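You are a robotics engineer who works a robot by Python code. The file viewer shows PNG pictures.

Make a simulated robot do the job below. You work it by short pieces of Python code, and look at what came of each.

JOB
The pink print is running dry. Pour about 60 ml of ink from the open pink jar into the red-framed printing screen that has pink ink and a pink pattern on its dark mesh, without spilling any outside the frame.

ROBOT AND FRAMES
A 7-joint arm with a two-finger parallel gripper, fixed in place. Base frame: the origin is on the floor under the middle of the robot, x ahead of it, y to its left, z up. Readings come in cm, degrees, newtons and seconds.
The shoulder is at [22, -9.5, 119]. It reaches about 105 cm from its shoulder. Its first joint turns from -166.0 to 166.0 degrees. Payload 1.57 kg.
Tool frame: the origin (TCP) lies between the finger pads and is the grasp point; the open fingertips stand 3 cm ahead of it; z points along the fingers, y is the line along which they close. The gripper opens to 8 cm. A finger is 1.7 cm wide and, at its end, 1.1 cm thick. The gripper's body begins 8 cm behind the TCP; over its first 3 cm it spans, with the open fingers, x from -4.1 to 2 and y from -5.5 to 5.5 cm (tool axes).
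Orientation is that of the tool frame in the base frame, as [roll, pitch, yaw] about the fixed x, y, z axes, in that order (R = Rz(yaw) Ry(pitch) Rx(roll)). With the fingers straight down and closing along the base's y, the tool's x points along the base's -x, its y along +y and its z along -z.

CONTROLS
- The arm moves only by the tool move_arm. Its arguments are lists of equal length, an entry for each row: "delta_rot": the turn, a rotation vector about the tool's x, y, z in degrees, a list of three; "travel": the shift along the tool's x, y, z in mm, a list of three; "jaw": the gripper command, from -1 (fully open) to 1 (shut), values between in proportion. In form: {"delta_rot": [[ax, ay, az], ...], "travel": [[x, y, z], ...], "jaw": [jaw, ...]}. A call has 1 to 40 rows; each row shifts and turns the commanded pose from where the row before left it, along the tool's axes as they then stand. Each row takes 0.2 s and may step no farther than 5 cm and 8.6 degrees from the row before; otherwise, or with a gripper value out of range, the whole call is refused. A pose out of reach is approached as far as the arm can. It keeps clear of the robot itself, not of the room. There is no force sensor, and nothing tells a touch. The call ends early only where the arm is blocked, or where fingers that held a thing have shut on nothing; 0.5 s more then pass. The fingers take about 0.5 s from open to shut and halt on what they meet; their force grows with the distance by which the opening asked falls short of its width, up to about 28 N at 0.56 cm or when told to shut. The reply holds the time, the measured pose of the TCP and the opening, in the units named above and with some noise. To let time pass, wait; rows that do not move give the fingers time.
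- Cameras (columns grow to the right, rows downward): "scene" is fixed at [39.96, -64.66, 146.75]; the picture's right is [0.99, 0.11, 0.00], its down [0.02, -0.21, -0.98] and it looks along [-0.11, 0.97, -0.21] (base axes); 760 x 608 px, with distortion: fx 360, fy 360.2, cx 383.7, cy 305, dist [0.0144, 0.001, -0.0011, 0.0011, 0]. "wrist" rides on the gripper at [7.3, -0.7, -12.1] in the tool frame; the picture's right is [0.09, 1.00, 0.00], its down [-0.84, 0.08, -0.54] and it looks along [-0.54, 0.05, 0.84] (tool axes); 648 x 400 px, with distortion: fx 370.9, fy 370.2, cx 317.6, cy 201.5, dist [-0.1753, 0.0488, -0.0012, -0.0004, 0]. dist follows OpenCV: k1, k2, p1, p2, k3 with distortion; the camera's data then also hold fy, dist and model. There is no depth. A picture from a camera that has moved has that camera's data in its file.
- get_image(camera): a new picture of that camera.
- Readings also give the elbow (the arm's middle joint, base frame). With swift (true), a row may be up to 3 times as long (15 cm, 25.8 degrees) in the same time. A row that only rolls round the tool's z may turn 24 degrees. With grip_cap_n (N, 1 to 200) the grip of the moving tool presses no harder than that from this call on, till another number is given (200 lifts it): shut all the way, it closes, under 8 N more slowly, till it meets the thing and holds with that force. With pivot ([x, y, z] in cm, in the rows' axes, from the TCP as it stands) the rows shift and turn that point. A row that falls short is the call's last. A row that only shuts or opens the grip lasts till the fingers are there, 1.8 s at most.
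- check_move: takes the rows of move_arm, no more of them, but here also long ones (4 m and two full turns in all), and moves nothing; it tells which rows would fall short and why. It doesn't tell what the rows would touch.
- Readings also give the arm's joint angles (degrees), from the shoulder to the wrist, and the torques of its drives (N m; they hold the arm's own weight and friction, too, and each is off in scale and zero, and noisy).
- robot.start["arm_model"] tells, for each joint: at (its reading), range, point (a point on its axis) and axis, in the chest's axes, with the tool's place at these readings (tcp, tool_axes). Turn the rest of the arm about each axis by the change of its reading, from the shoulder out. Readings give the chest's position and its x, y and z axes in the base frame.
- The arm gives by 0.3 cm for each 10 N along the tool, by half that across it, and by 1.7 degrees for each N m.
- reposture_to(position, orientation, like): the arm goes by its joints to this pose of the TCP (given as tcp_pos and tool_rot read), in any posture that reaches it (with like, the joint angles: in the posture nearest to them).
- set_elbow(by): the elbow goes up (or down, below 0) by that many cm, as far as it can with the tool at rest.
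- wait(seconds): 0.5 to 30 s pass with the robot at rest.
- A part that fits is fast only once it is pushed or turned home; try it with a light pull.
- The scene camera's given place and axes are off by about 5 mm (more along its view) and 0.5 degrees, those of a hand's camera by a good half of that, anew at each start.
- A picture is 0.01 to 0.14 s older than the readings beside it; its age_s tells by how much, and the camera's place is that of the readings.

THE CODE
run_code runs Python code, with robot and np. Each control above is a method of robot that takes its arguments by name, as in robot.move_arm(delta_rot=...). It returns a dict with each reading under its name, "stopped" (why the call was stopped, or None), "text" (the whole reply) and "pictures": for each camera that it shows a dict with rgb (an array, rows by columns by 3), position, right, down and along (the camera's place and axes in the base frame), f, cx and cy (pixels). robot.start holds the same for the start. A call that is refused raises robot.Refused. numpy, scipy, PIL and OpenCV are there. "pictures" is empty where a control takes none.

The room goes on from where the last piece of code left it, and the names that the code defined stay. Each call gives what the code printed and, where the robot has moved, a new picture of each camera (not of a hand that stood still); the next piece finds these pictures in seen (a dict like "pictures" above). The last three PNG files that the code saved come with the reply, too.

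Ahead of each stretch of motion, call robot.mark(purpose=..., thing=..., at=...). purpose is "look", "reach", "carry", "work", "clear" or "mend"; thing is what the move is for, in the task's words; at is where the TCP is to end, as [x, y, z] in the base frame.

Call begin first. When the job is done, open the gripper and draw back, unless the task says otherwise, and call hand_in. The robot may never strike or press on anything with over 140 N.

Request:
begin()

```text
The code runs in /workdir/runs/start0.
time_s: 0.0
tcp_pos: [33.17, 43.65, 123.12]
tool_rot: [180.0, 0.0, -180.0]
opening: 7.98
joint angles: [-75.3, 18.8, 3.7, 97.1, -22.5, 75.7, 58.2]
joint torques: [-1.44, -19.72, 0.78, -9.13, 0.13, -0.08, 0.06]
elbow: [26.3, 7.79, 158.92]
chest position: [22.11, -0.0, 118.92]
chest axes: [[1.0, -0.0002, -0.0007], [0.0002, 1.0, -0.0004], [0.0007, 0.0004, 1.0]]
at 0 s; pictures: scene, wrist
```

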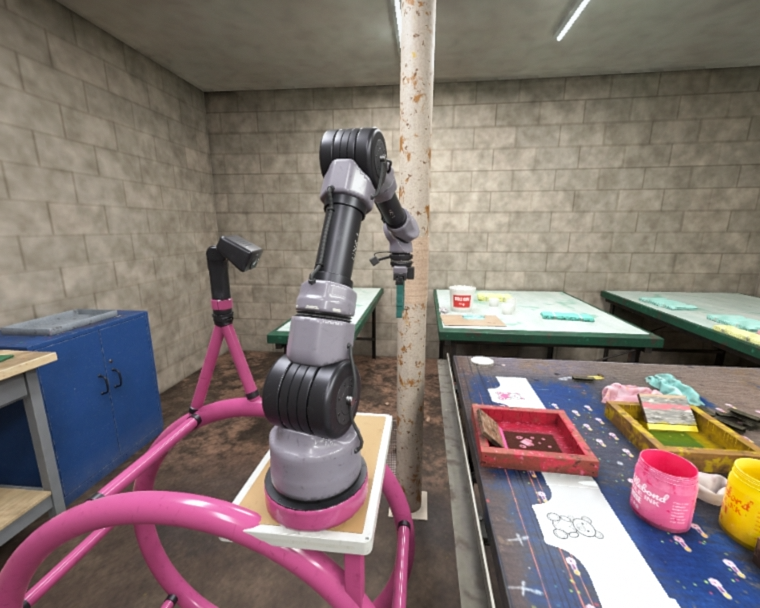

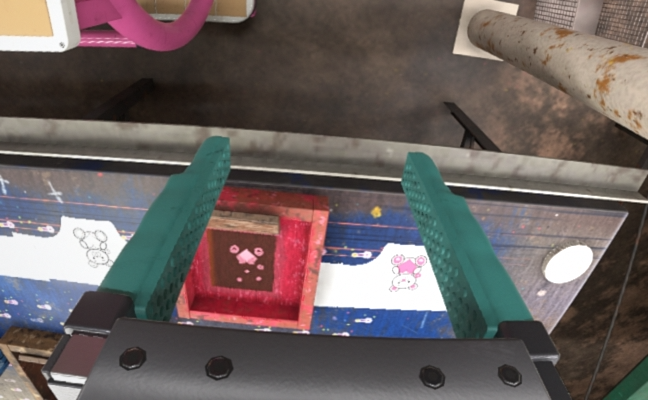

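```python
import cv2, json
from PIL import Image
s=robot.start
print(s.keys())
print(s['text'])
print(s['arm_model'])
for k,p in s['pictures'].items():
    print(k,{a:b for a,b in p.items() if a!='rgb'})
def save(name,rgb,box=None,sc=3):
    im=Image.fromarray(rgb)
    if box: im=im.crop(box)
    im=im.resize((int(im.width*sc),int(im.height*sc)),Image.BICUBIC); im.save(name)
P0=s['pictures']
save('a.png',P0['scene']['rgb'],(440,340,760,608),4)
save('b.png',P0['wrist']['rgb'],None,2)
```

```text
dict_keys(['stopped', 'text', 'time_s', 'tcp_pos', 'tool_rot', 'opening', 'joint angles', 'joint torques', 'elbow', 'chest position', 'chest axes', 'pictures', 'arm_model'])
time_s: 0.0
tcp_pos: [33.17, 43.65, 123.12]
tool_rot: [180.0, 0.0, -180.0]
opening: 7.98
joint angles: [-75.3, 18.8, 3.7, 97.1, -22.5, 75.7, 58.2]
joint torques: [-1.44, -19.72, 0.78, -9.13, 0.13, -0.08, 0.06]
elbow: [26.3, 7.79, 158.92]
chest position: [22.11, -0.0, 118.92]
chest axes: [[1.0, -0.0002, -0.0007], [0.0002, 1.0, -0.0004], [0.0007, 0.0004, 1.0]]
{'at': [-75.35, 18.8, 3.65, 97.07, -22.53, 75.66, 58.17], 'range': [[-164.0, 164.0], [-84.0, 118.0], [-147.0, 147.0], [2.0, 147.0], [-164.0, 164.0], [-164.0, 164.0], [-172.0, 172.0]], 'point': [[-0.07, -9.55, -14.94], [-0.08, -9.55, 0.06], [0.97, -5.49, 12.4], [4.15, 7.76, 39.9], [6.62, 20.39, 38.19], [10.97, 43.58, 26.78], [10.98, 43.58, 19.78]], 'axis': [[0.0007, 0.0004, -1.0], [-0.9675, 0.2529, -0.0006], [0.0809, 0.3115, 0.9468], [-0.9808, 0.194, 0.0199], [0.1662, 0.8848, -0.4352], [-0.7352, 0.4572, -0.5004], [0.0007, 0.0006, -1.0]], 'slides': [False, False, False, False, False, False, False], 'tcp': [10.99, 43.59, 4.28], 'tool_axes': [[-1.0, 0.0003, -0.0007], [0.0003, 1.0, 0.0006], [0.0007, 0.0006, -1.0]]}
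scene {'position': array([ 39.96, -64.66, 146.75]), 'right': array([0.9941, 0.1082, 0.    ]), 'down': array([ 0.0224, -0.2057, -0.9784]), 'along': array([-0.1059,  0.9726, -0.2069]), 'f': 360.0, 'cx': 383.7, 'cy': 305.0, 'fy': 360.2, 'dist': array([ 0.0144,  0.001 , -0.0011,  0.0011,  0.    ]), 'model': 'radial', 'age_s': 0.027}
wrist {'position': array([ 25.86,  43.01, 135.2 ]), 'right': array([-0.0899,  0.996 , -0.0013]), 'down': array([0.8373, 0.0763, 0.5414]), 'along': array([ 0.5393,  0.0476, -0.8408]), 'f': 370.9, 'cx': 317.6, 'cy': 201.5, 'fy': 370.2, 'dist': array([-0.1753,  0.0488, -0.0012, -0.0004,  0.    ]), 'model': 'radial', 'age_s': 0.044}
at 0 s; pictures: a.png, b.png
```

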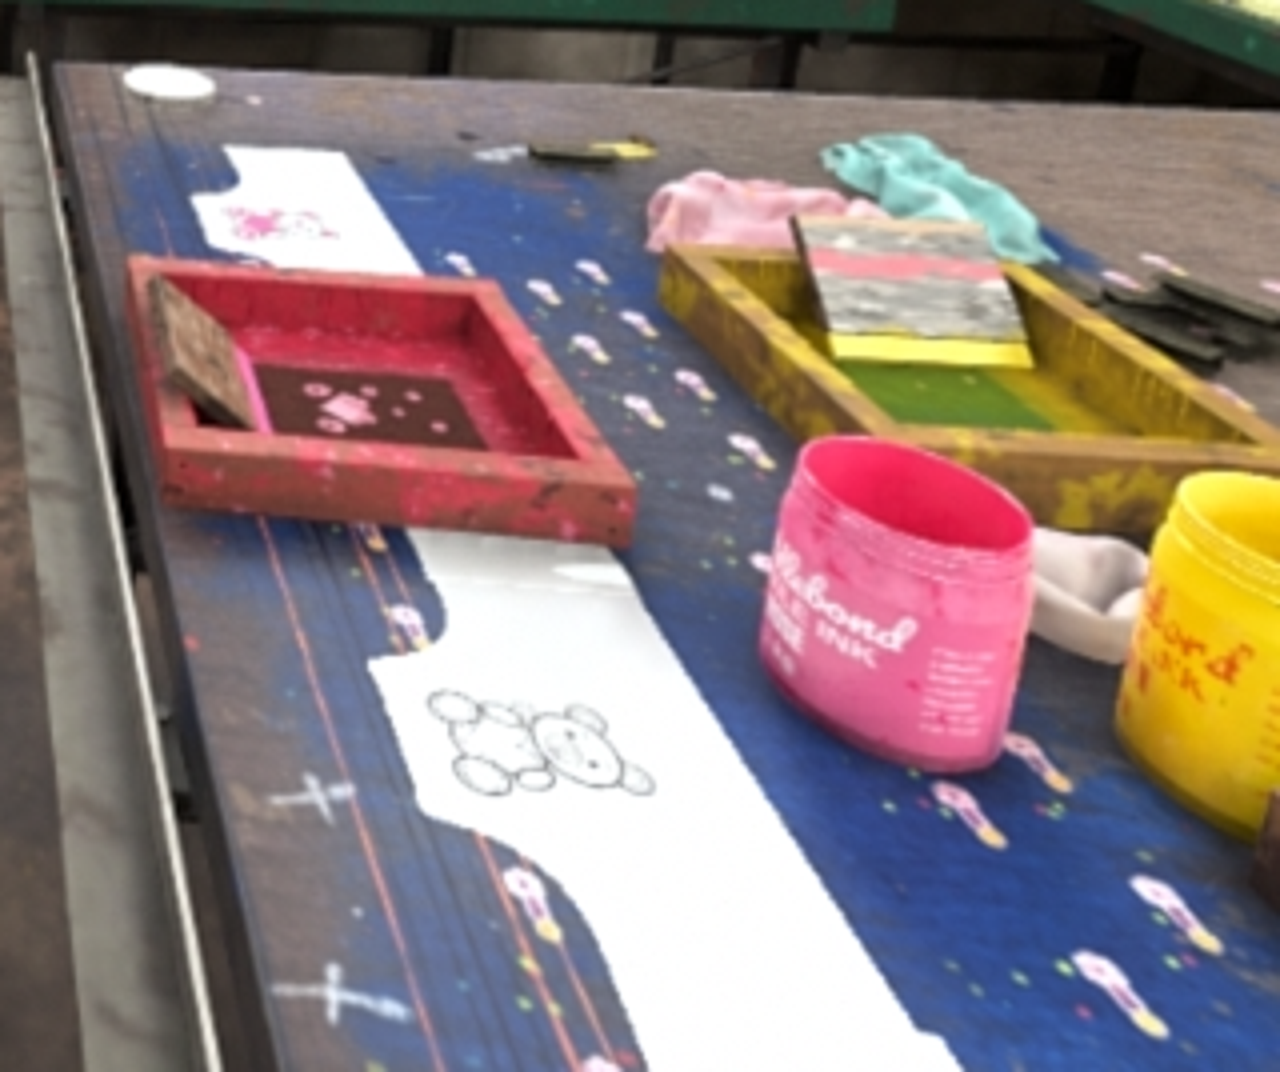

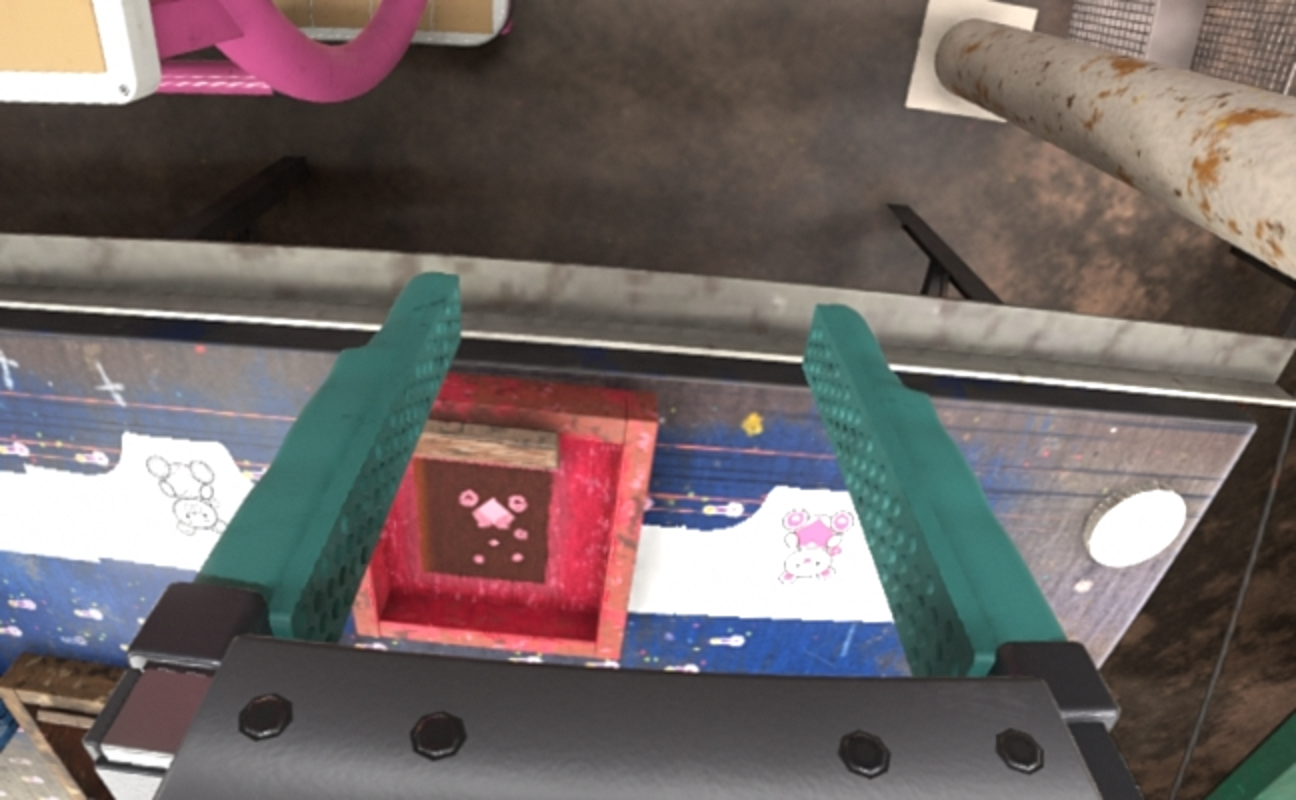

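```python
def ray(p,u,v):
    K=np.array([[p['f'],0,p['cx']],[0,p['fy'],p['cy']],[0,0,1.]])
    n=cv2.undistortPointsIter(np.array([[[u,v]]],float),K,np.array(p['dist']),None,None,(cv2.TERM_CRITERIA_COUNT|cv2.TERM_CRITERIA_EPS,100,1e-9))[0,0]
    d=n[0]*np.array(p['right'])+n[1]*np.array(p['down'])+np.array(p['along'])
    return np.array(p['position'],float),d/np.linalg.norm(d)
def proj(p,X):
    X=np.atleast_2d(X)-np.array(p['position'])
    C=np.stack([X@p['right'],X@p['down'],X@p['along']],1)
    K=np.array([[p['f'],0,p['cx']],[0,p['fy'],p['cy']],[0,0,1.]])
    return cv2.projectPoints(C,np.zeros(3),np.zeros(3),K,np.array(p['dist']))[0][:,0]
def tri(*obs):
    A=np.zeros((3,3));b=np.zeros(3);rs=[]
    for p,u,v in obs:
        o,d=ray(p,u,v);M=np.eye(3)-np.outer(d,d);A+=M;b+=M@o;rs.append((o,M))
    X=np.linalg.solve(A,b)
    return X,[round(np.linalg.norm(M@(X-o)),2) for o,M in rs]
def onz(p,u,v,z):
    o,d=ray(p,u,v);return o+d*(z-o[2])/d[2]
from PIL import ImageDraw
def grid(name,rgb,box,sc,step=10,pts=None):
    im=Image.fromarray(rgb).crop(box);im=im.resize((im.width*sc,im.height*sc),Image.BICUBIC)
    d=ImageDraw.Draw(im)
    for u in range((box[0]+step-1)//step*step,box[2],step):
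        x=(u-box[0]+.5)*sc;d.line([x,0,x,8],fill='cyan');d.text((x+2,8),str(u),fill='cyan')
        for v in range((box[1]+step-1)//step*step,box[3],step):
            y=(v-box[1]+.5)*sc;d.point([x,y],fill='cyan');d.ellipse([x-1,y-1,x+1,y+1],fill='cyan')
    for v in range((box[1]+step-1)//step*step,box[3],step):
        y=(v-box[1]+.5)*sc;d.line([0,y,8,y],fill='cyan');d.text((10,y-4),str(v),fill='cyan')
    if pts is not None:
        for u,v in pts:
            x=(u-box[0]+.5)*sc;y=(v-box[1]+.5)*sc;d.ellipse([x-1.5,y-1.5,x+1.5,y+1.5],fill='lime')
    im.save(name)
grid('a.png',P0['scene']['rgb'],(460,350,610,490),8)
grid('b.png',P0['wrist']['rgb'],(170,170,350,340),7)
grid('c.png',P0['scene']['rgb'],(610,430,760,560),8)
```

```text
at 0 s; pictures: a.png, b.png, c.png
```

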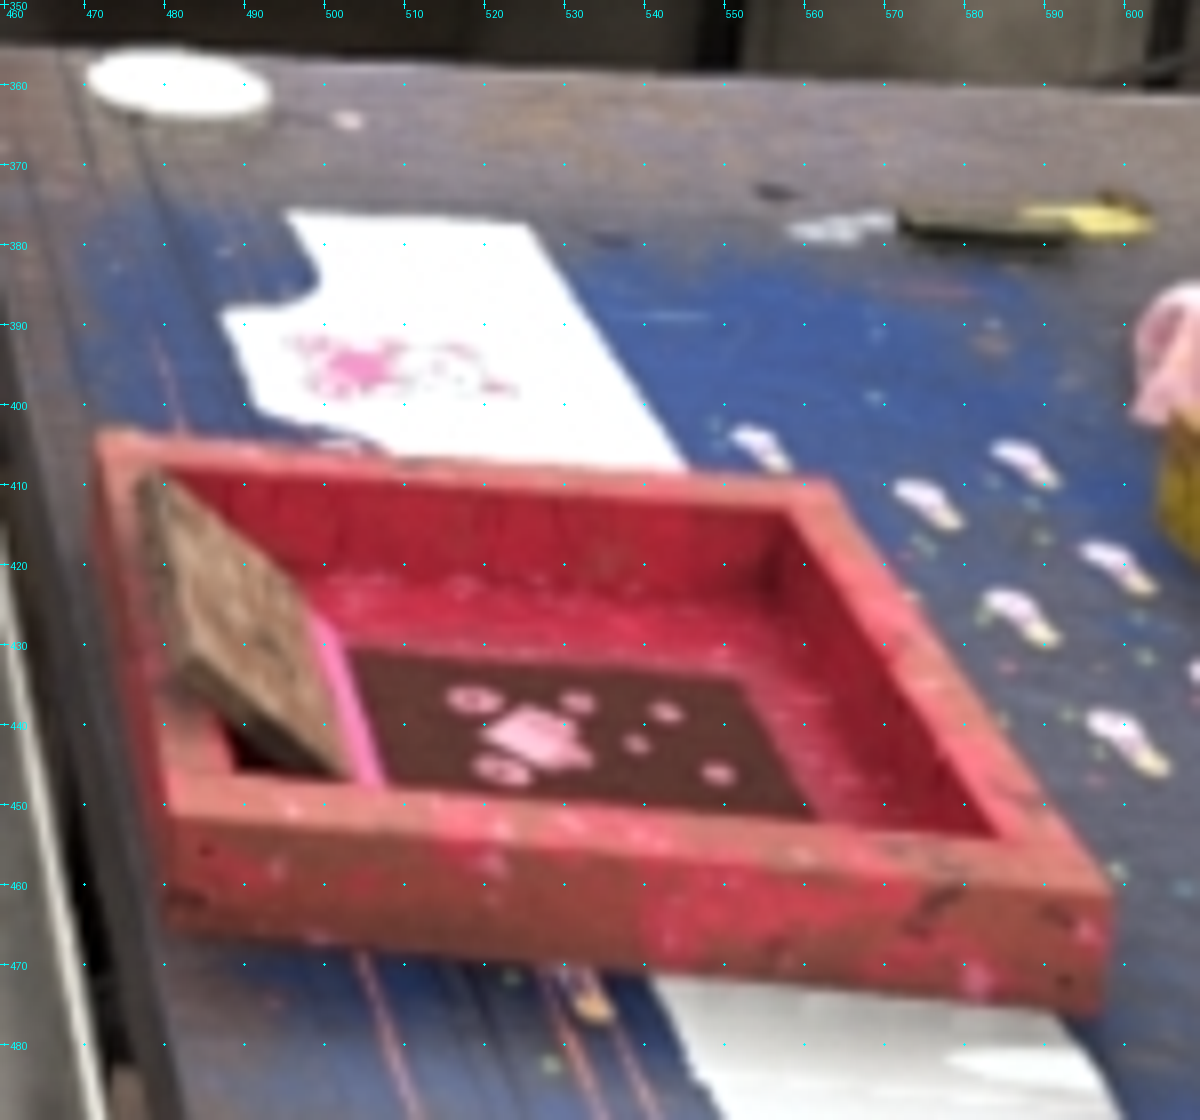

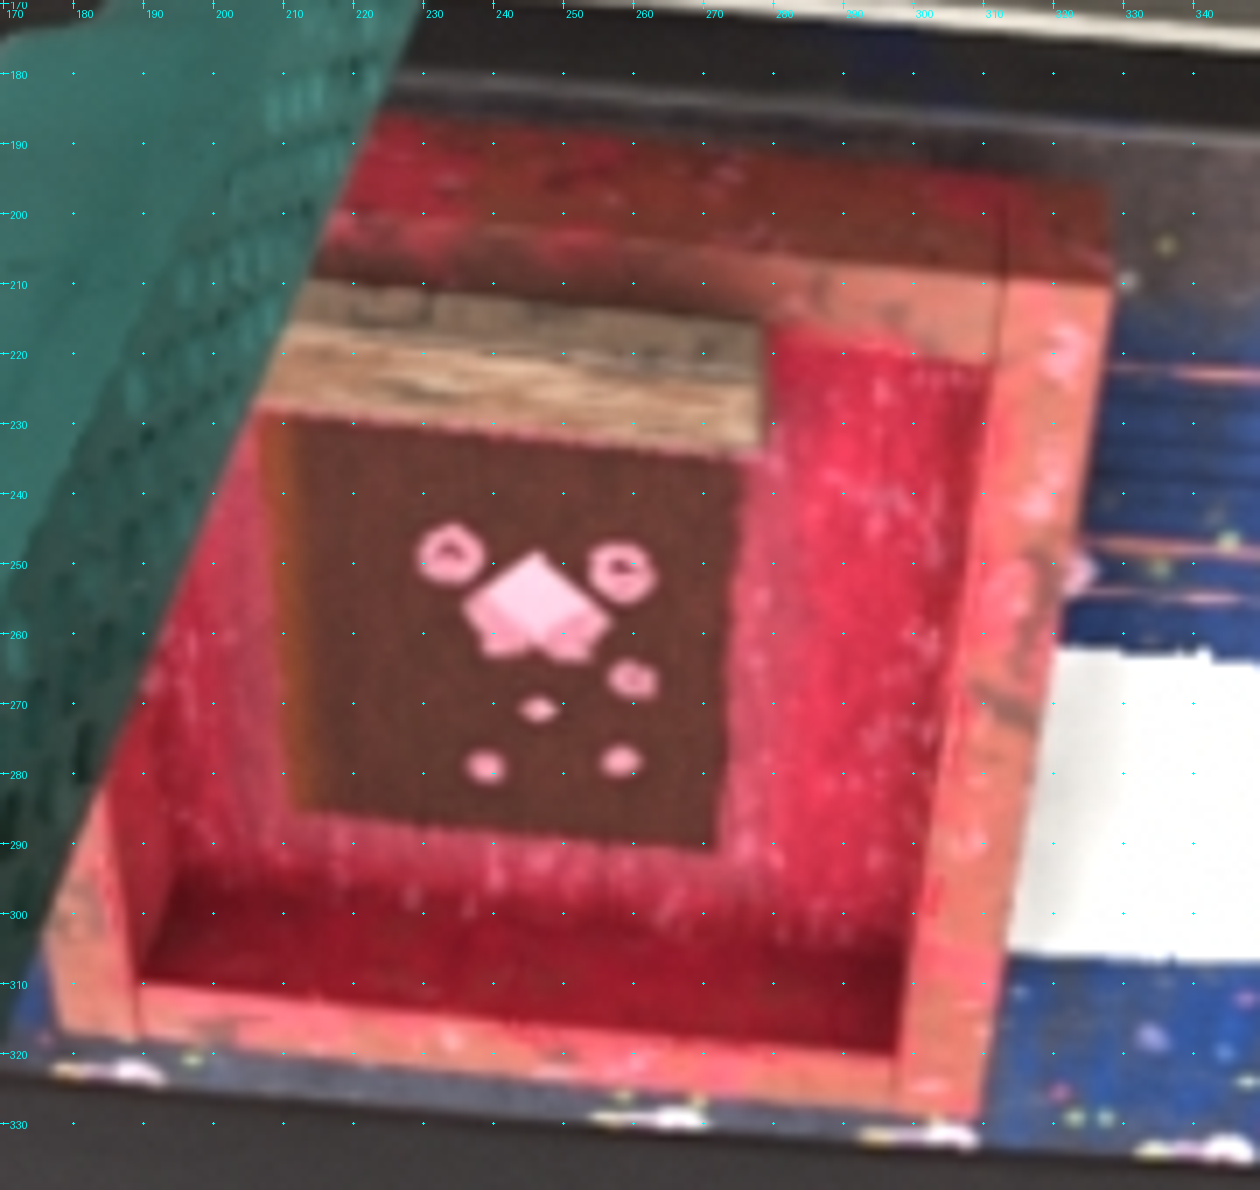

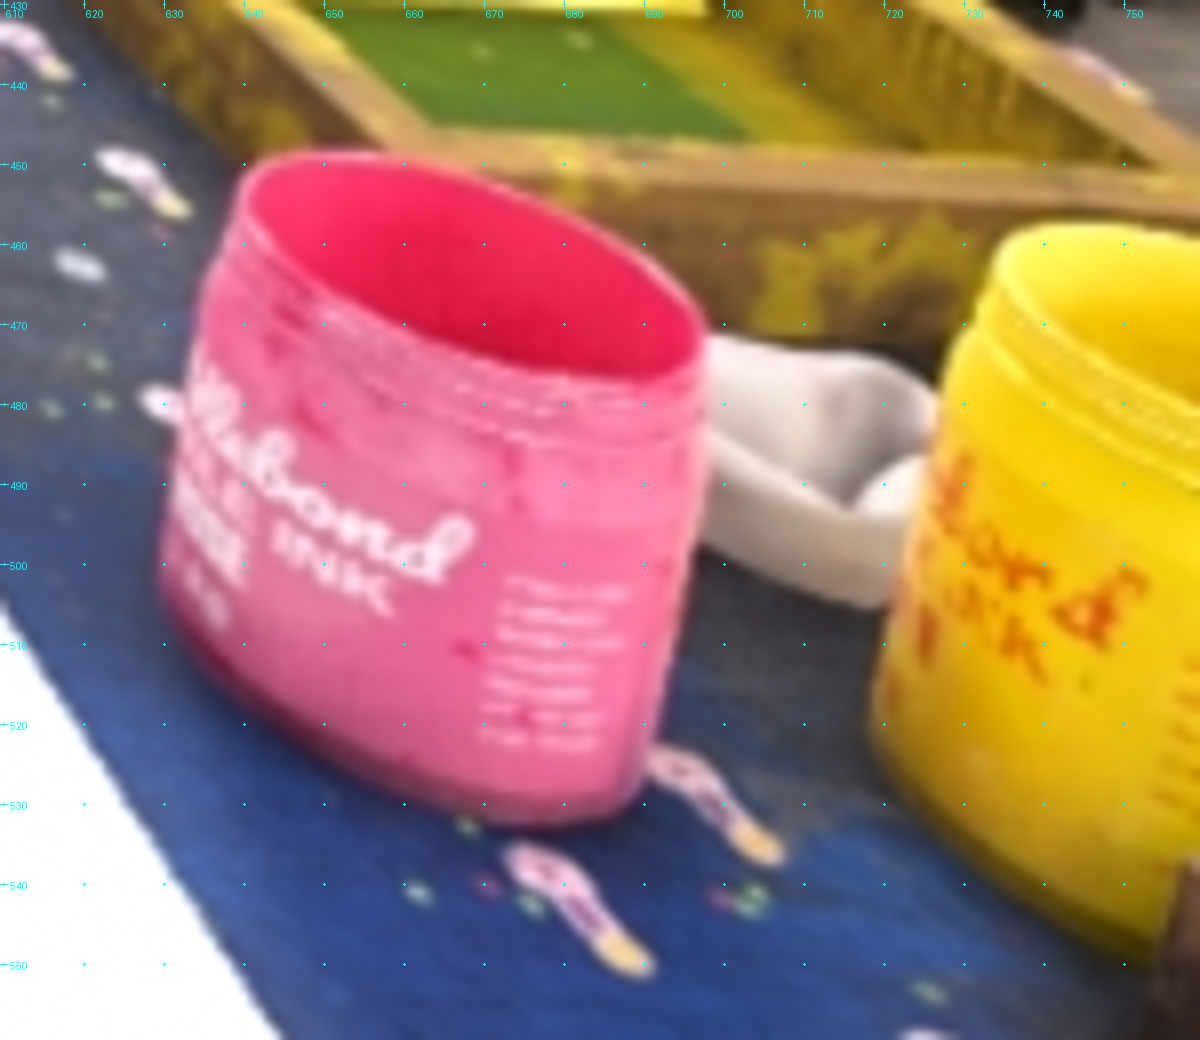

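```python
S,W=P0['scene'],P0['wrist']
np.set_printoptions(precision=2,suppress=True)
pairs={'fr_top_-x+y':((471.5,403.3),(328.5,210)),'fr_top_+x+y':((563.5,409.7),(309,329)),'fr_top_+x-y':((598.5,461),(178,316.5)),
'in+x+y':((558,413),(297.3,320.3)),'in+x-y':((584.5,454.3),(189,310)),
'ring+y':((518.7,437),(258.3,251.3)),'ring-y':((522.3,445.8),(234,248.6)),'dot1':((531.7,437.2),(260,266.4)),'dot2':((542.8,438.3),(258.2,278.2)),'dot3':((539,442.4),(246.4,270.8)),'dot4':((549.3,446.1),(239,279)),
'mesh+x+y':((551.5,434.3),(272,291.3)),'star':((504.4,395.3),(407.5,267.5)),'lid':((482,360),(567.5,263.5)),'nose':((585,526.5),(98,256)),'reddot':((487.5,500),(100,174)),'cross':((518,538.5),(54.5,192.5))}
for k,(a,b) in pairs.items(): print(k,*tri((S,*a),(W,*b)))
```

```text
fr_top_-x+y [56.52 47.36 90.23] [np.float64(0.4), np.float64(0.4)]
fr_top_+x+y [85.06 46.68 89.85] [np.float64(0.53), np.float64(0.53)]
fr_top_+x-y [84.26 21.11 89.72] [np.float64(0.28), np.float64(0.28)]
in+x+y [82.57 44.26 89.88] [np.float64(0.51), np.float64(0.51)]
in+x-y [82.   23.59 89.71] [np.float64(0.29), np.float64(0.29)]
ring+y [69.23 36.42 85.74] [np.float64(0.26), np.float64(0.26)]
ring-y [69.15 32.1  85.63] [np.float64(0.27), np.float64(0.27)]
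dot1 [72.97 36.71 85.69] [np.float64(0.34), np.float64(0.34)]
dot2 [76.01 36.38 85.74] [np.float64(0.37), np.float64(0.37)]
dot3 [74.31 34.19 85.71] [np.float64(0.32), np.float64(0.32)]
dot4 [76.68 32.72 85.64] [np.float64(0.33), np.float64(0.33)]
mesh+x+y [79.34 39.   85.67] [np.float64(0.36), np.float64(0.36)]
star [70.75 63.54 85.95] [np.float64(0.4), np.float64(0.4)]
lid [67.11 94.81 87.61] [np.float64(0.81), np.float64(0.81)]
nose [74.81  4.86 84.95] [np.float64(0.3), np.float64(0.3)]
reddot [55.92 10.12 85.21] [np.float64(0.05), np.float64(0.05)]
cross [60.33  0.24 85.05] [np.float64(0.03), np.float64(0.03)]
at 0 s; pictures: none, as the robot has not moved
```

```python
from scipy.optimize import least_squares
def z2p(x,y,box=(610,430),sc=8): return (box[0]+x/sc-.5,box[1]+y/sc-.5)
rim=[z2p(*a) for a in [(241,200),(262,167),(330,153),(420,160),(520,190),(610,235),(680,290),(706,335),(690,370),(620,384),(520,372),(420,342),(330,295),(265,243)]]
bot=[z2p(*a) for a in [(160,590),(185,650),(240,708),(320,762),(420,807),(520,828),(600,820),(640,790)]]
sides=[z2p(*a) for a in [(203,295),(180,420),(162,540),(712,440),(690,570),(658,730)]]
zt=85.1
B=np.array([onz(S,*a,zt+0.3) for a in bot]);print(B)
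def circ(Pt):
    r=least_squares(lambda q:np.hypot(Pt[:,0]-q[0],Pt[:,1]-q[1])-q[2],[*Pt.mean(0)[:2],5]);return r.x,np.abs(r.fun).max()
print(circ(B))
for z in (94,95,96,97,98,99):
    print(z,circ(np.array([onz(S,*a,z) for a in rim])))
for a in sides:
    o,d=ray(S,*a);print(np.degrees(np.arctan2(d[1],d[0])))
print('yellow',[onz(S,*z2p(*a),zt) for a in [(870,730),(920,820),(1020,900),(1140,965)]])
print('rag',[onz(S,*z2p(*a),zt) for a in [(700,545),(860,608)]])
print('yellow frame',[onz(S,*a,zt) for a in [(605,415),(639,450),(703,471),(725,473)]])
print('brown',[onz(S,*a,zt) for a in [(752,562),(759,568)]])
```

```text
[[87.75 12.73 85.4 ]
 [87.19 10.44 85.4 ]
 [87.5   8.44 85.4 ]
 [88.52  6.76 85.4 ]
 [90.19  5.53 85.4 ]
 [92.29  5.14 85.4 ]
 [94.48  5.67 85.4 ]
 [96.17  6.83 85.4 ]]
(array([92.3 , 10.28,  5.15]), np.float64(0.05366173600195534))
94 (array([96.75, 16.53,  5.22]), np.float64(0.1307223457059754))
95 (array([95.67, 14.99,  5.12]), np.float64(0.12824419699130551))
96 (array([94.6 , 13.45,  5.02]), np.float64(0.1257660483318226))
97 (array([93.52, 11.91,  4.93]), np.float64(0.12328789955989361))
98 (array([92.44, 10.37,  4.83]), np.float64(0.12080975103322533))
99 (array([91.37,  8.83,  4.73]), np.float64(0.1183316021441927))
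58.33401696314331
58.385890967688105
58.38201797991286
51.77228337173719
51.7360074063627
51.74906559263186
yellow [array([103.92,  10.11,  85.1 ]), array([102.86,   7.07,  85.1 ]), array([103.35,   4.73,  85.1 ]), array([104.64,   3.06,  85.1 ])]
rag [array([104.45,  16.94,  85.1 ]), array([107.1 ,  14.85,  85.1 ])]
yellow frame [array([101.97,  54.75,  85.1 ]), array([101.88,  35.07,  85.1 ]), array([112.91,  27.41,  85.1 ]), array([117.85,  27.26,  85.1 ])]
brown [array([102.38,   0.23,  85.1 ]), array([102.56,  -0.95,  85.1 ])]
at 0 s; pictures: none, as the robot has not moved
```

```python
from scipy.spatial.transform import Rotation as Rot
def Rof(r): return Rot.from_euler('xyz',r['tool_rot'],degrees=True).as_matrix()
def avg_img(cam,n=8):
    rs=[robot.get_image(camera=cam) for _ in range(n)]
    p=dict(rs[-1]['pictures'][cam])
    p['rgb']=np.mean([r['pictures'][cam]['rgb'].astype(float) for r in rs],0).round().astype(np.uint8)
    for k in ('position','right','down','along'): p[k]=np.mean([r['pictures'][cam][k] for r in rs],0)
    p['rs']=[{k:v for k,v in r.items() if k!='pictures'} for r in rs]
    return p
S0=avg_img('scene');W0=avg_img('wrist');print(S0['rs'][-1]['text'])
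R0=np.diag([-1.,1,-1])
cmd={'p':np.array([33.17,43.65,123.12]),'R':R0.copy(),'j':-1.}
def rows_for(poses):
    p,R=cmd['p'],cmd['R'];dr=[];tr=[];jw=[]
    for q,Q,j in poses:
        tr.append((R.T@(q-p)*10).tolist());dr.append(Rot.from_matrix(R.T@Q).as_rotvec(degrees=True).tolist());jw.append(float(j));p,R=q,Q
    return dict(delta_rot=dr,travel=tr,jaw=jw)
def go(poses,**kw):
    r=robot.move_arm(**rows_for(poses),**kw)
    cmd['p'],cmd['R'],cmd['j']=np.array(poses[-1][0],float),poses[-1][1],poses[-1][2]
    print(r['text']);print('stopped',r['stopped'],'cmd',cmd['p'],'roterr',Rot.from_matrix(Rof(r)@cmd['R'].T).as_rotvec(degrees=True))
    return r
def ease(n,a=0.3):
    t=(np.arange(n)+.5)/n;v=np.minimum(1,np.minimum(t,1-t)/a);v=np.sin(v*np.pi/2);return np.cumsum(v)/v.sum()
def line(q,Q=None,j=None,n=10,via=None):
    p,R,j0=cmd['p'],cmd['R'],cmd['j'];q=np.array(q,float)
    Q=R if Q is None else Q;j=j0 if j is None else j
    w=Rot.from_matrix(R.T@Q).as_rotvec()
    f=(lambda s:p+(q-p)*s) if via is None else (lambda s:(1-s)**2*p+2*s*(1-s)*np.array(via)+s*s*q)
    return [(f(s),R@Rot.from_rotvec(w*s).as_matrix(),float(np.clip(j0+(j-j0)*s,-1,1))) for s in ease(n)]
def Rx(a): return Rot.from_euler('x',a,degrees=True).as_matrix()
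# reach check of the entire plan (moves nothing)
plan=[(np.array([85,18.5,112.]),R0,0),(np.array([92.4,15.3,106.]),R0,0),(np.array([92.4,15.3,97.]),R0,0),(np.array([92.4,15.3,106.]),R0,0),(np.array([74,42,106.]),R0,0),(np.array([74,39,104.]),Rx(45)@R0,0),(np.array([74,33,103.]),Rx(90)@R0,0)]
print(robot.check_move(**rows_for(plan))['text'])
robot.mark(purpose='reach',thing='open pink jar',at=[85,18.5,112])
r=go(line([85,18.5,112],j=0.1,n=16))
W1=avg_img('wrist');save('a.png',W1['rgb'],None,2)
```

```text
taken
every row is in reach
time_s: 4.5
tcp_pos: [84.76, 18.29, 112.17]
tool_rot: [179.8, -0.2, -179.8]
opening: 3.5
joint angles: [-26.6, 42.6, -4.6, 73.8, -17.3, 75.1, 0.4]
joint torques: [-1.38, -28.68, 0.14, -8.95, 0.16, -0.06, 0.12]
elbow: [51.26, 4.7, 148.13]
joints allow a turn about the tool's z of: [260.0, -190.0]
chest position: [22.15, -0.04, 118.91]
chest axes: [[1.0, 0.0, -0.001], [0.0, 1.0, -0.0001], [0.001, 0.0001, 1.0]]
stopped None cmd [ 85.   18.5 112. ] roterr [0.2 0.2 0.2]
at 5 s; pictures: scene, wrist, a.png
```

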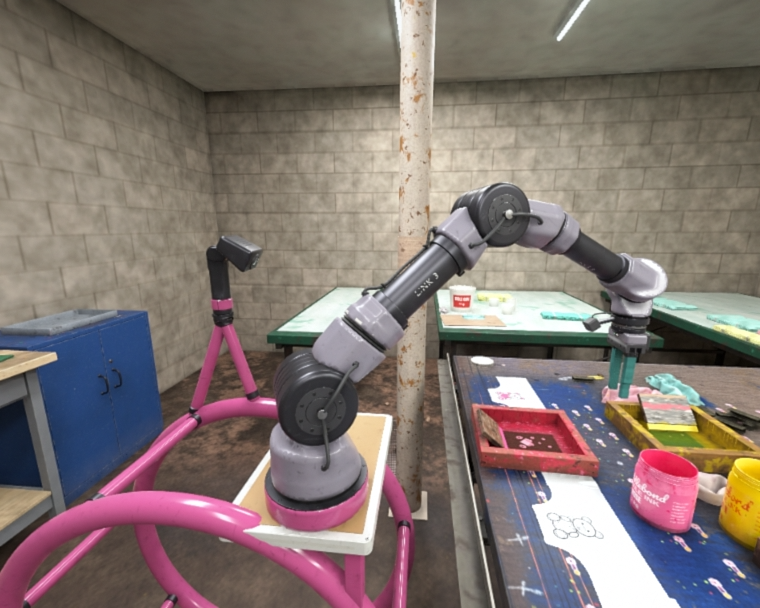

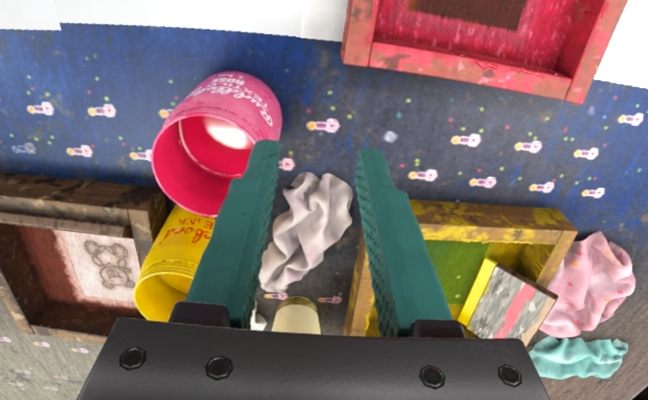

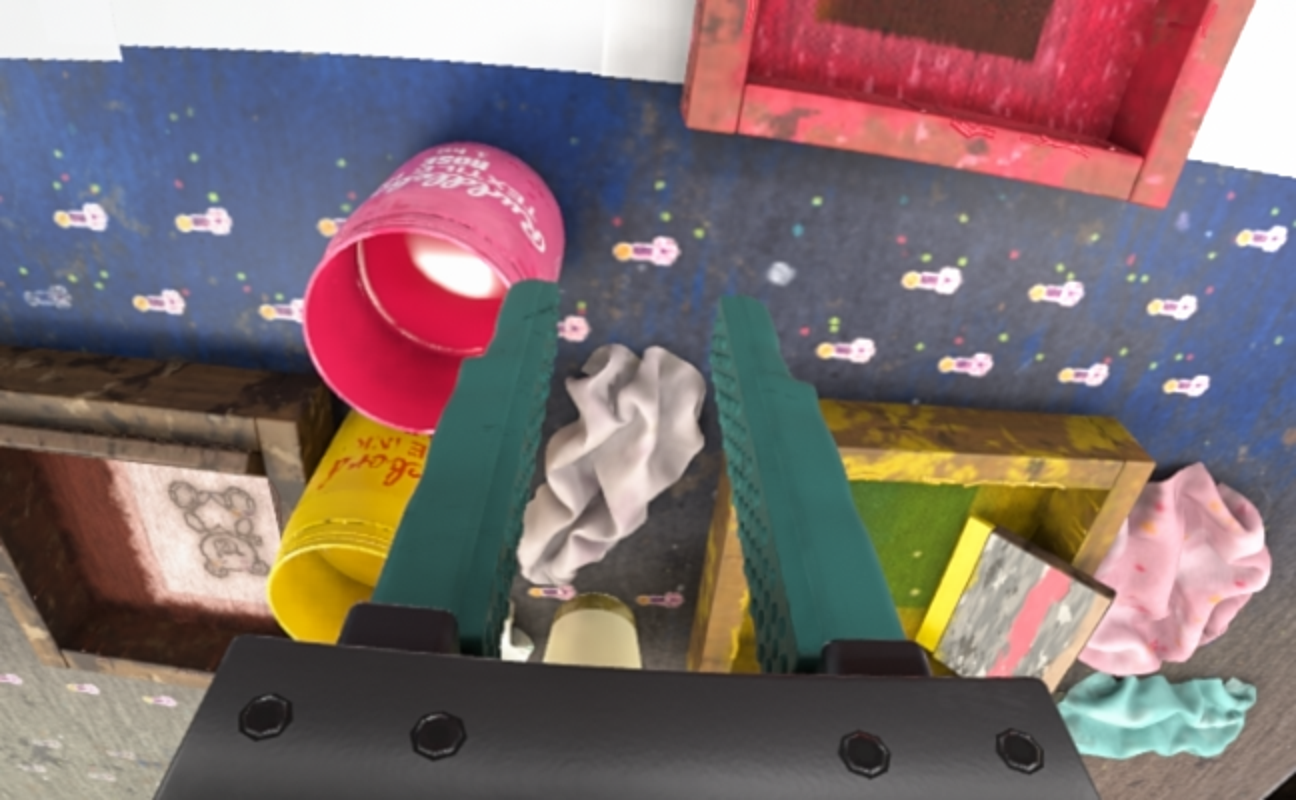

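```python
grid('a.png',W1['rgb'],(140,60,300,230),7)
grid('b.png',S0['rgb'],(620,440,710,540),12)
S1=avg_img('scene')
grid('c.png',S1['rgb'],(570,280,680,420),8)
print({k:v for k,v in W1.items() if k not in('rgb','rs')})
```

```text
{'position': array([ 77.6 ,  17.6 , 124.28]), 'right': array([-0.09,  1.  ,  0.  ]), 'down': array([0.84, 0.08, 0.54]), 'along': array([ 0.54,  0.05, -0.84]), 'f': 370.9, 'cx': 317.6, 'cy': 201.5, 'fy': 370.2, 'dist': array([-0.18,  0.05, -0.  , -0.  ,  0.  ]), 'model': 'radial', 'age_s': 0.031}
at 5 s; pictures: a.png, b.png, c.png
```

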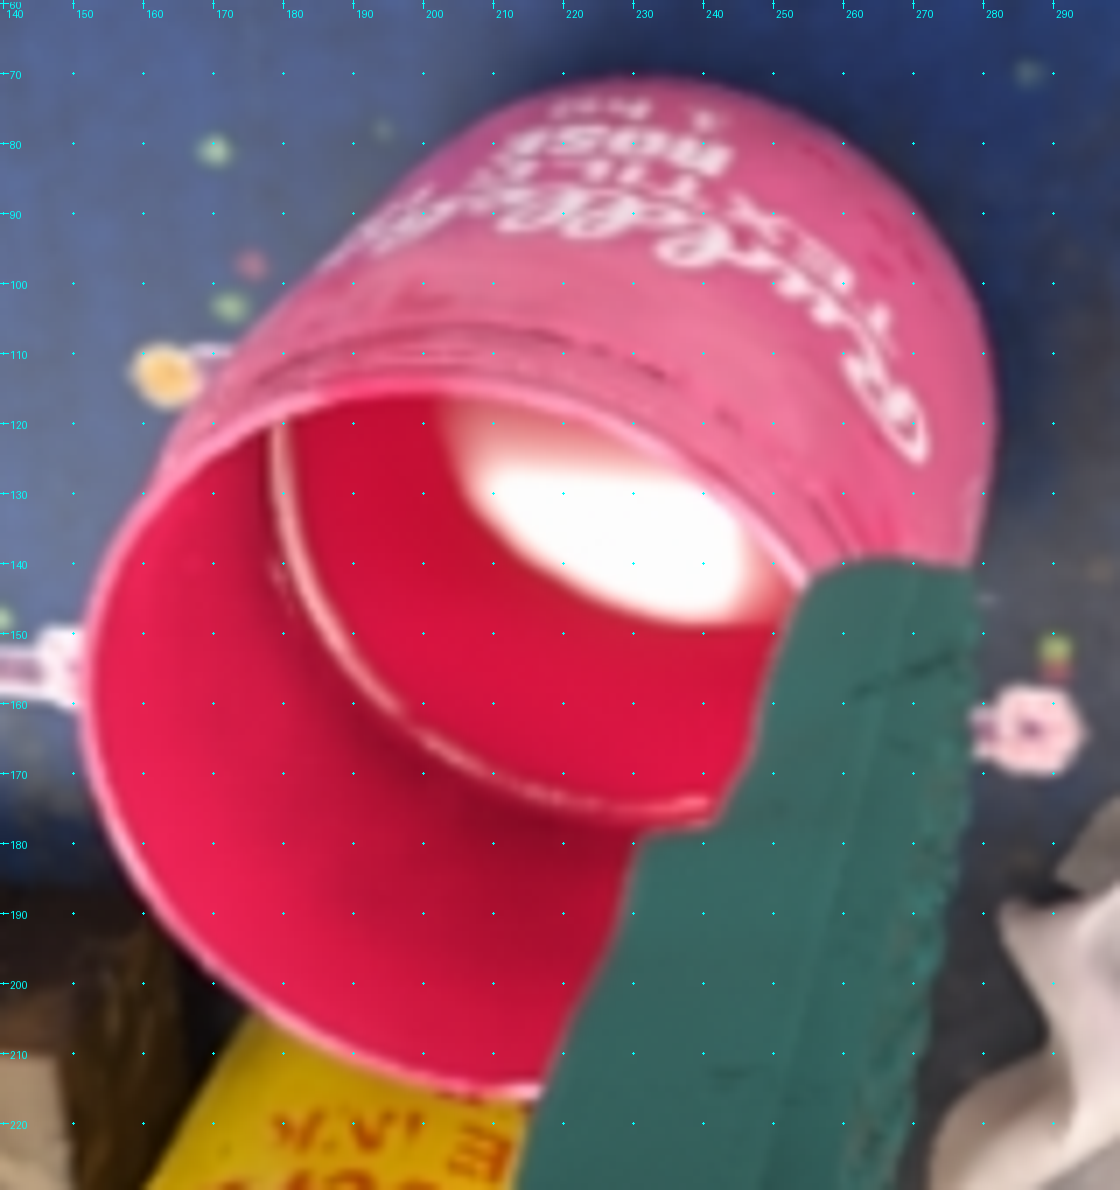

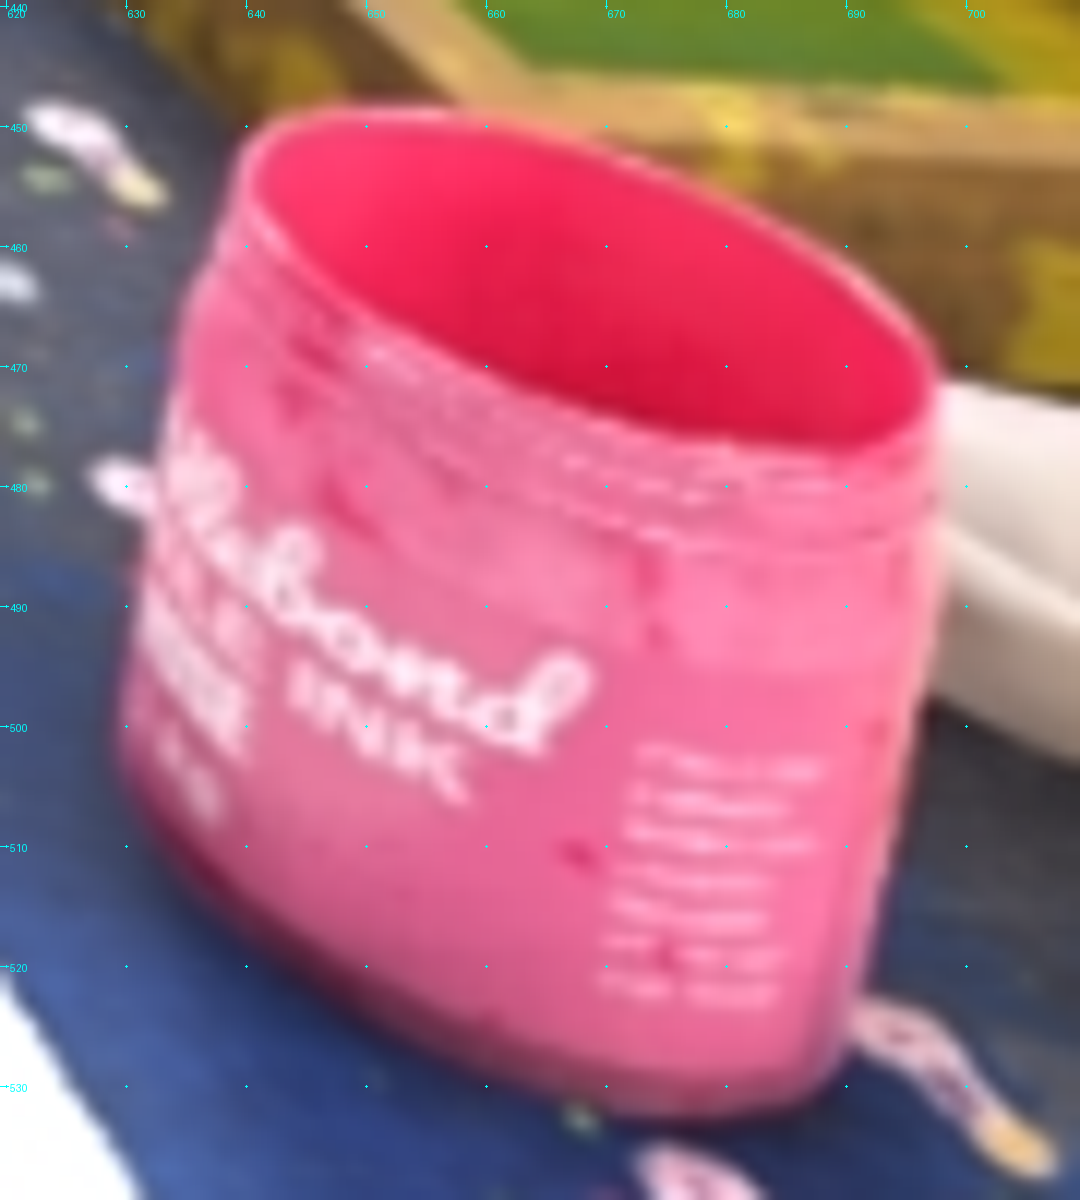

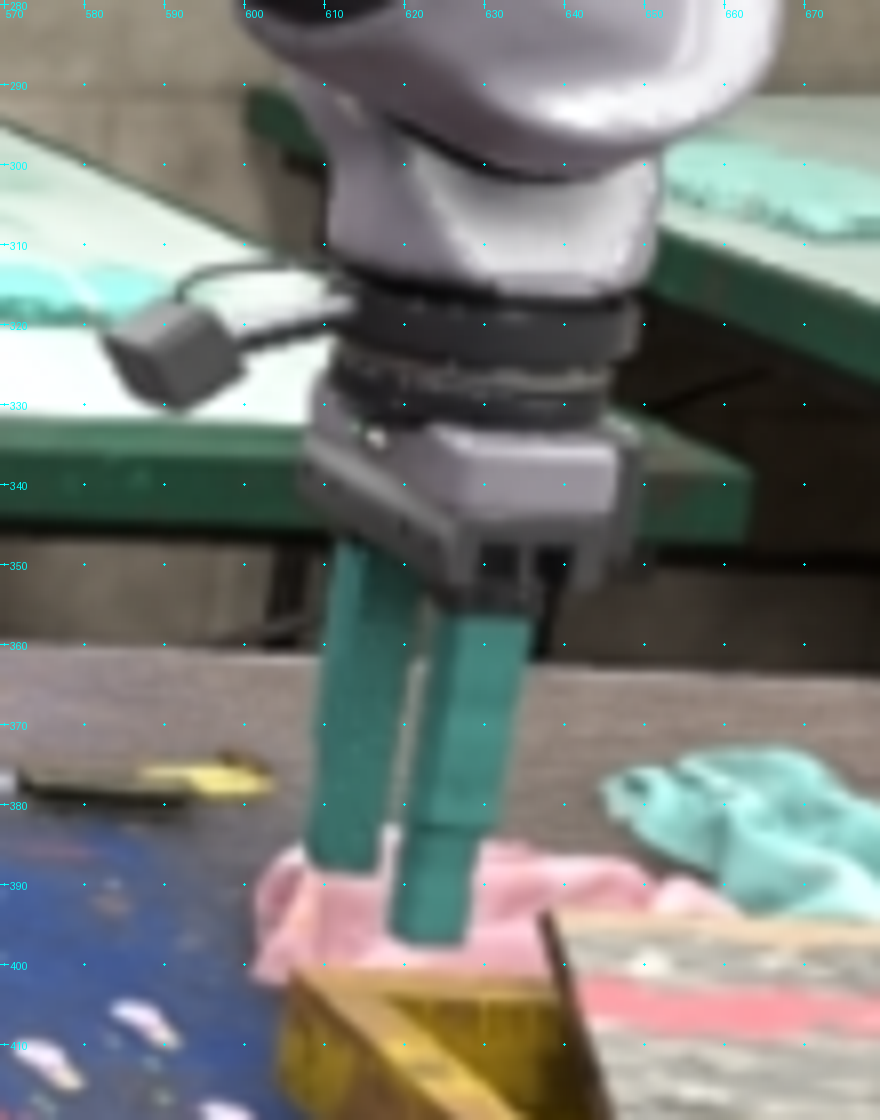

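```python
bx=(140,60)
rimW=[z2p(*a,bx,7) for a in [(84,680),(92,610),(125,525),(190,457),(270,412),(350,390),(430,384),(520,393),(610,422),(700,473),(770,537),(803,578),(90,750),(125,850),(190,950),(280,1025),(380,1072),(470,1090),(530,1091)]]
menW=[z2p(*a,bx,7) for a in [(279,430),(284,500),(305,575),(345,650),(390,707),(440,748),(500,780),(560,799),(630,808),(700,803)]]
edgeW=[z2p(*a,bx,7) for a in [(267,440),(272,505),(293,582),(333,660),(380,720),(430,762),(494,795),(556,815),(630,826),(700,822)]]
botW=[z2p(*a,bx,7) for a in [(480,125),(560,88),(650,75),(750,92),(850,147),(930,228),(980,320),(997,420)]]
def res(q):
    out=[]
    for p,pts,w in ((S0,rim,.5),(W1,rimW,1)):
        Pt=np.array([onz(p,*a,q[2]) for a in pts]);out+=list(w*(np.hypot(Pt[:,0]-q[0],Pt[:,1]-q[1])-q[3]))
    return out
f=least_squares(res,[92,10,98,5]);print(f.x,np.abs(f.fun).max())
for z in (97,97.5,98,98.5): print('rim',z,circ(np.array([onz(W1,*a,z) for a in rimW])))
for z in (85,85.5,86,86.5): print('bot',z,circ(np.array([onz(W1,*a,z) for a in botW])))
for z in (87,88,89,90,91): print('men',z,circ(np.array([onz(W1,*a,z) for a in menW])),circ(np.array([onz(W1,*a,z) for a in edgeW])))
print(tri((S0,598.5,461),(W1,343,63.5)),tri((S0,563.5,409.7),(W1,583.5,103)),tri((W0,178,316.5),(W1,343,63.5)),tri((W0,309,329),(W1,583.5,103)))
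print(tri((S0,619.5,462.7),(W1,390,136)))
tcp=np.mean([x['tcp_pos'] for x in W1['rs']],0) if 'tcp_pos' in W1['rs'][0] else np.array(r['tcp_pos'])
print(W1['rs'][0],tcp)
print(proj(S1,[tcp+[0,2.3,-3],tcp+[0,-2.3,-3]]))
print(proj(W1,[tcp+[-.85,1.75,-3],tcp+[-.85,-1.75,-3]]))
```

```text
[92.04 10.12 98.19  4.67] 0.18769165139739385
rim 97 (array([92.64,  9.75,  4.83]), np.float64(0.07967454161589771))
rim 97.5 (array([92.37,  9.9 ,  4.75]), np.float64(0.07821423109893466))
rim 98 (array([92.09, 10.04,  4.66]), np.float64(0.07675392052479335))
rim 98.5 (array([91.81, 10.18,  4.57]), np.float64(0.07529361002364166))
bot 85 (array([92.43,  9.83,  5.23]), np.float64(0.04353014465230487))
bot 85.5 (array([92.24,  9.93,  5.16]), np.float64(0.04297604408213562))
bot 86 (array([92.06, 10.03,  5.09]), np.float64(0.04242194345396211))
bot 86.5 (array([91.87, 10.13,  5.03]), np.float64(0.04186784273857924))
men 87 (array([93.52,  9.29,  5.21]), np.float64(0.058256010645623135)) (array([93.67,  9.28,  5.4 ]), np.float64(0.05950497451636849))
men 88 (array([93.1 ,  9.52,  5.07]), np.float64(0.056693349219221645)) (array([93.24,  9.51,  5.25]), np.float64(0.05790881084396737))
men 89 (array([92.67,  9.74,  4.93]), np.float64(0.05513068803967336)) (array([92.81,  9.73,  5.11]), np.float64(0.05631264735137442))
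men 90 (array([92.24,  9.96,  4.79]), np.float64(0.053568026907508504)) (array([92.38,  9.95,  4.96]), np.float64(0.054716483978351604))
men 91 (array([91.82, 10.18,  4.65]), np.float64(0.05200536575465797)) (array([91.95, 10.18,  4.82]), np.float64(0.053120320375406926))
(array([84.32, 20.65, 90.26]), [np.float64(0.13), np.float64(0.13)]) (array([84.67, 44.9 , 91.18]), [np.float64(0.04), np.float64(0.04)]) (array([84.72, 20.77, 88.98]), [np.float64(0.05), np.float64(0.05)]) (array([85.16, 46.61, 89.1 ]), [np.float64(0.01), np.float64(0.01)])
(array([92.74, 27.23, 85.85]), [np.float64(0.04), np.float64(0.04)])
{'stopped': None, 'text': 'taken', 'taken': ''} [ 84.76  18.29 112.17]
[[610.75 390.27]
 [621.19 399.23]]
[[358.53 140.83]
 [279.05 133.88]]
at 5 s; pictures: none, as the robot has not moved
```

```python
robot.mark(purpose='reach',thing='open pink jar',at=[92.2,15.1,103.5])
r=go(line([92.2,15.1,103.5],n=7,via=[92.2,15.1,109]))
W2=avg_img('wrist');S2=avg_img('scene')
grid('a.png',W2['rgb'],(100,0,400,220),4,20)
grid('b.png',S2['rgb'],(610,380,720,540),7)
print({k:v for k,v in W2.items() if k not in('rgb','rs')})
```

```text
time_s: 6.4
tcp_pos: [92.13, 15.08, 103.63]
tool_rot: [179.9, -0.3, -179.8]
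opening: 3.5
joint angles: [-21.3, 55.5, -4.2, 61.7, -16.7, 74.3, -3.8]
joint torques: [-1.5, -32.94, 0.18, -9.1, 0.18, -0.12, 0.12]
elbow: [57.6, 3.77, 140.17]
joints allow a turn about the tool's z of: [250.0, -190.0]
chest position: [22.14, 0.08, 118.98]
chest axes: [[1.0, 0.0, -0.0012], [0.0, 1.0, 0.0], [0.0012, 0.0, 1.0]]
stopped None cmd [ 92.2  15.1 103.5] roterr [0.1 0.3 0.2]
{'position': array([ 84.8 ,  14.35, 115.82]), 'right': array([-0.09,  1.  ,  0.  ]), 'down': array([0.84, 0.08, 0.54]), 'along': array([ 0.54,  0.05, -0.84]), 'f': 370.9, 'cx': 317.6, 'cy': 201.5, 'fy': 370.2, 'dist': array([-0.18,  0.05, -0.  , -0.  ,  0.  ]), 'model': 'radial', 'age_s': 0.019}
at 6 s; pictures: scene, wrist, a.png, b.png
```

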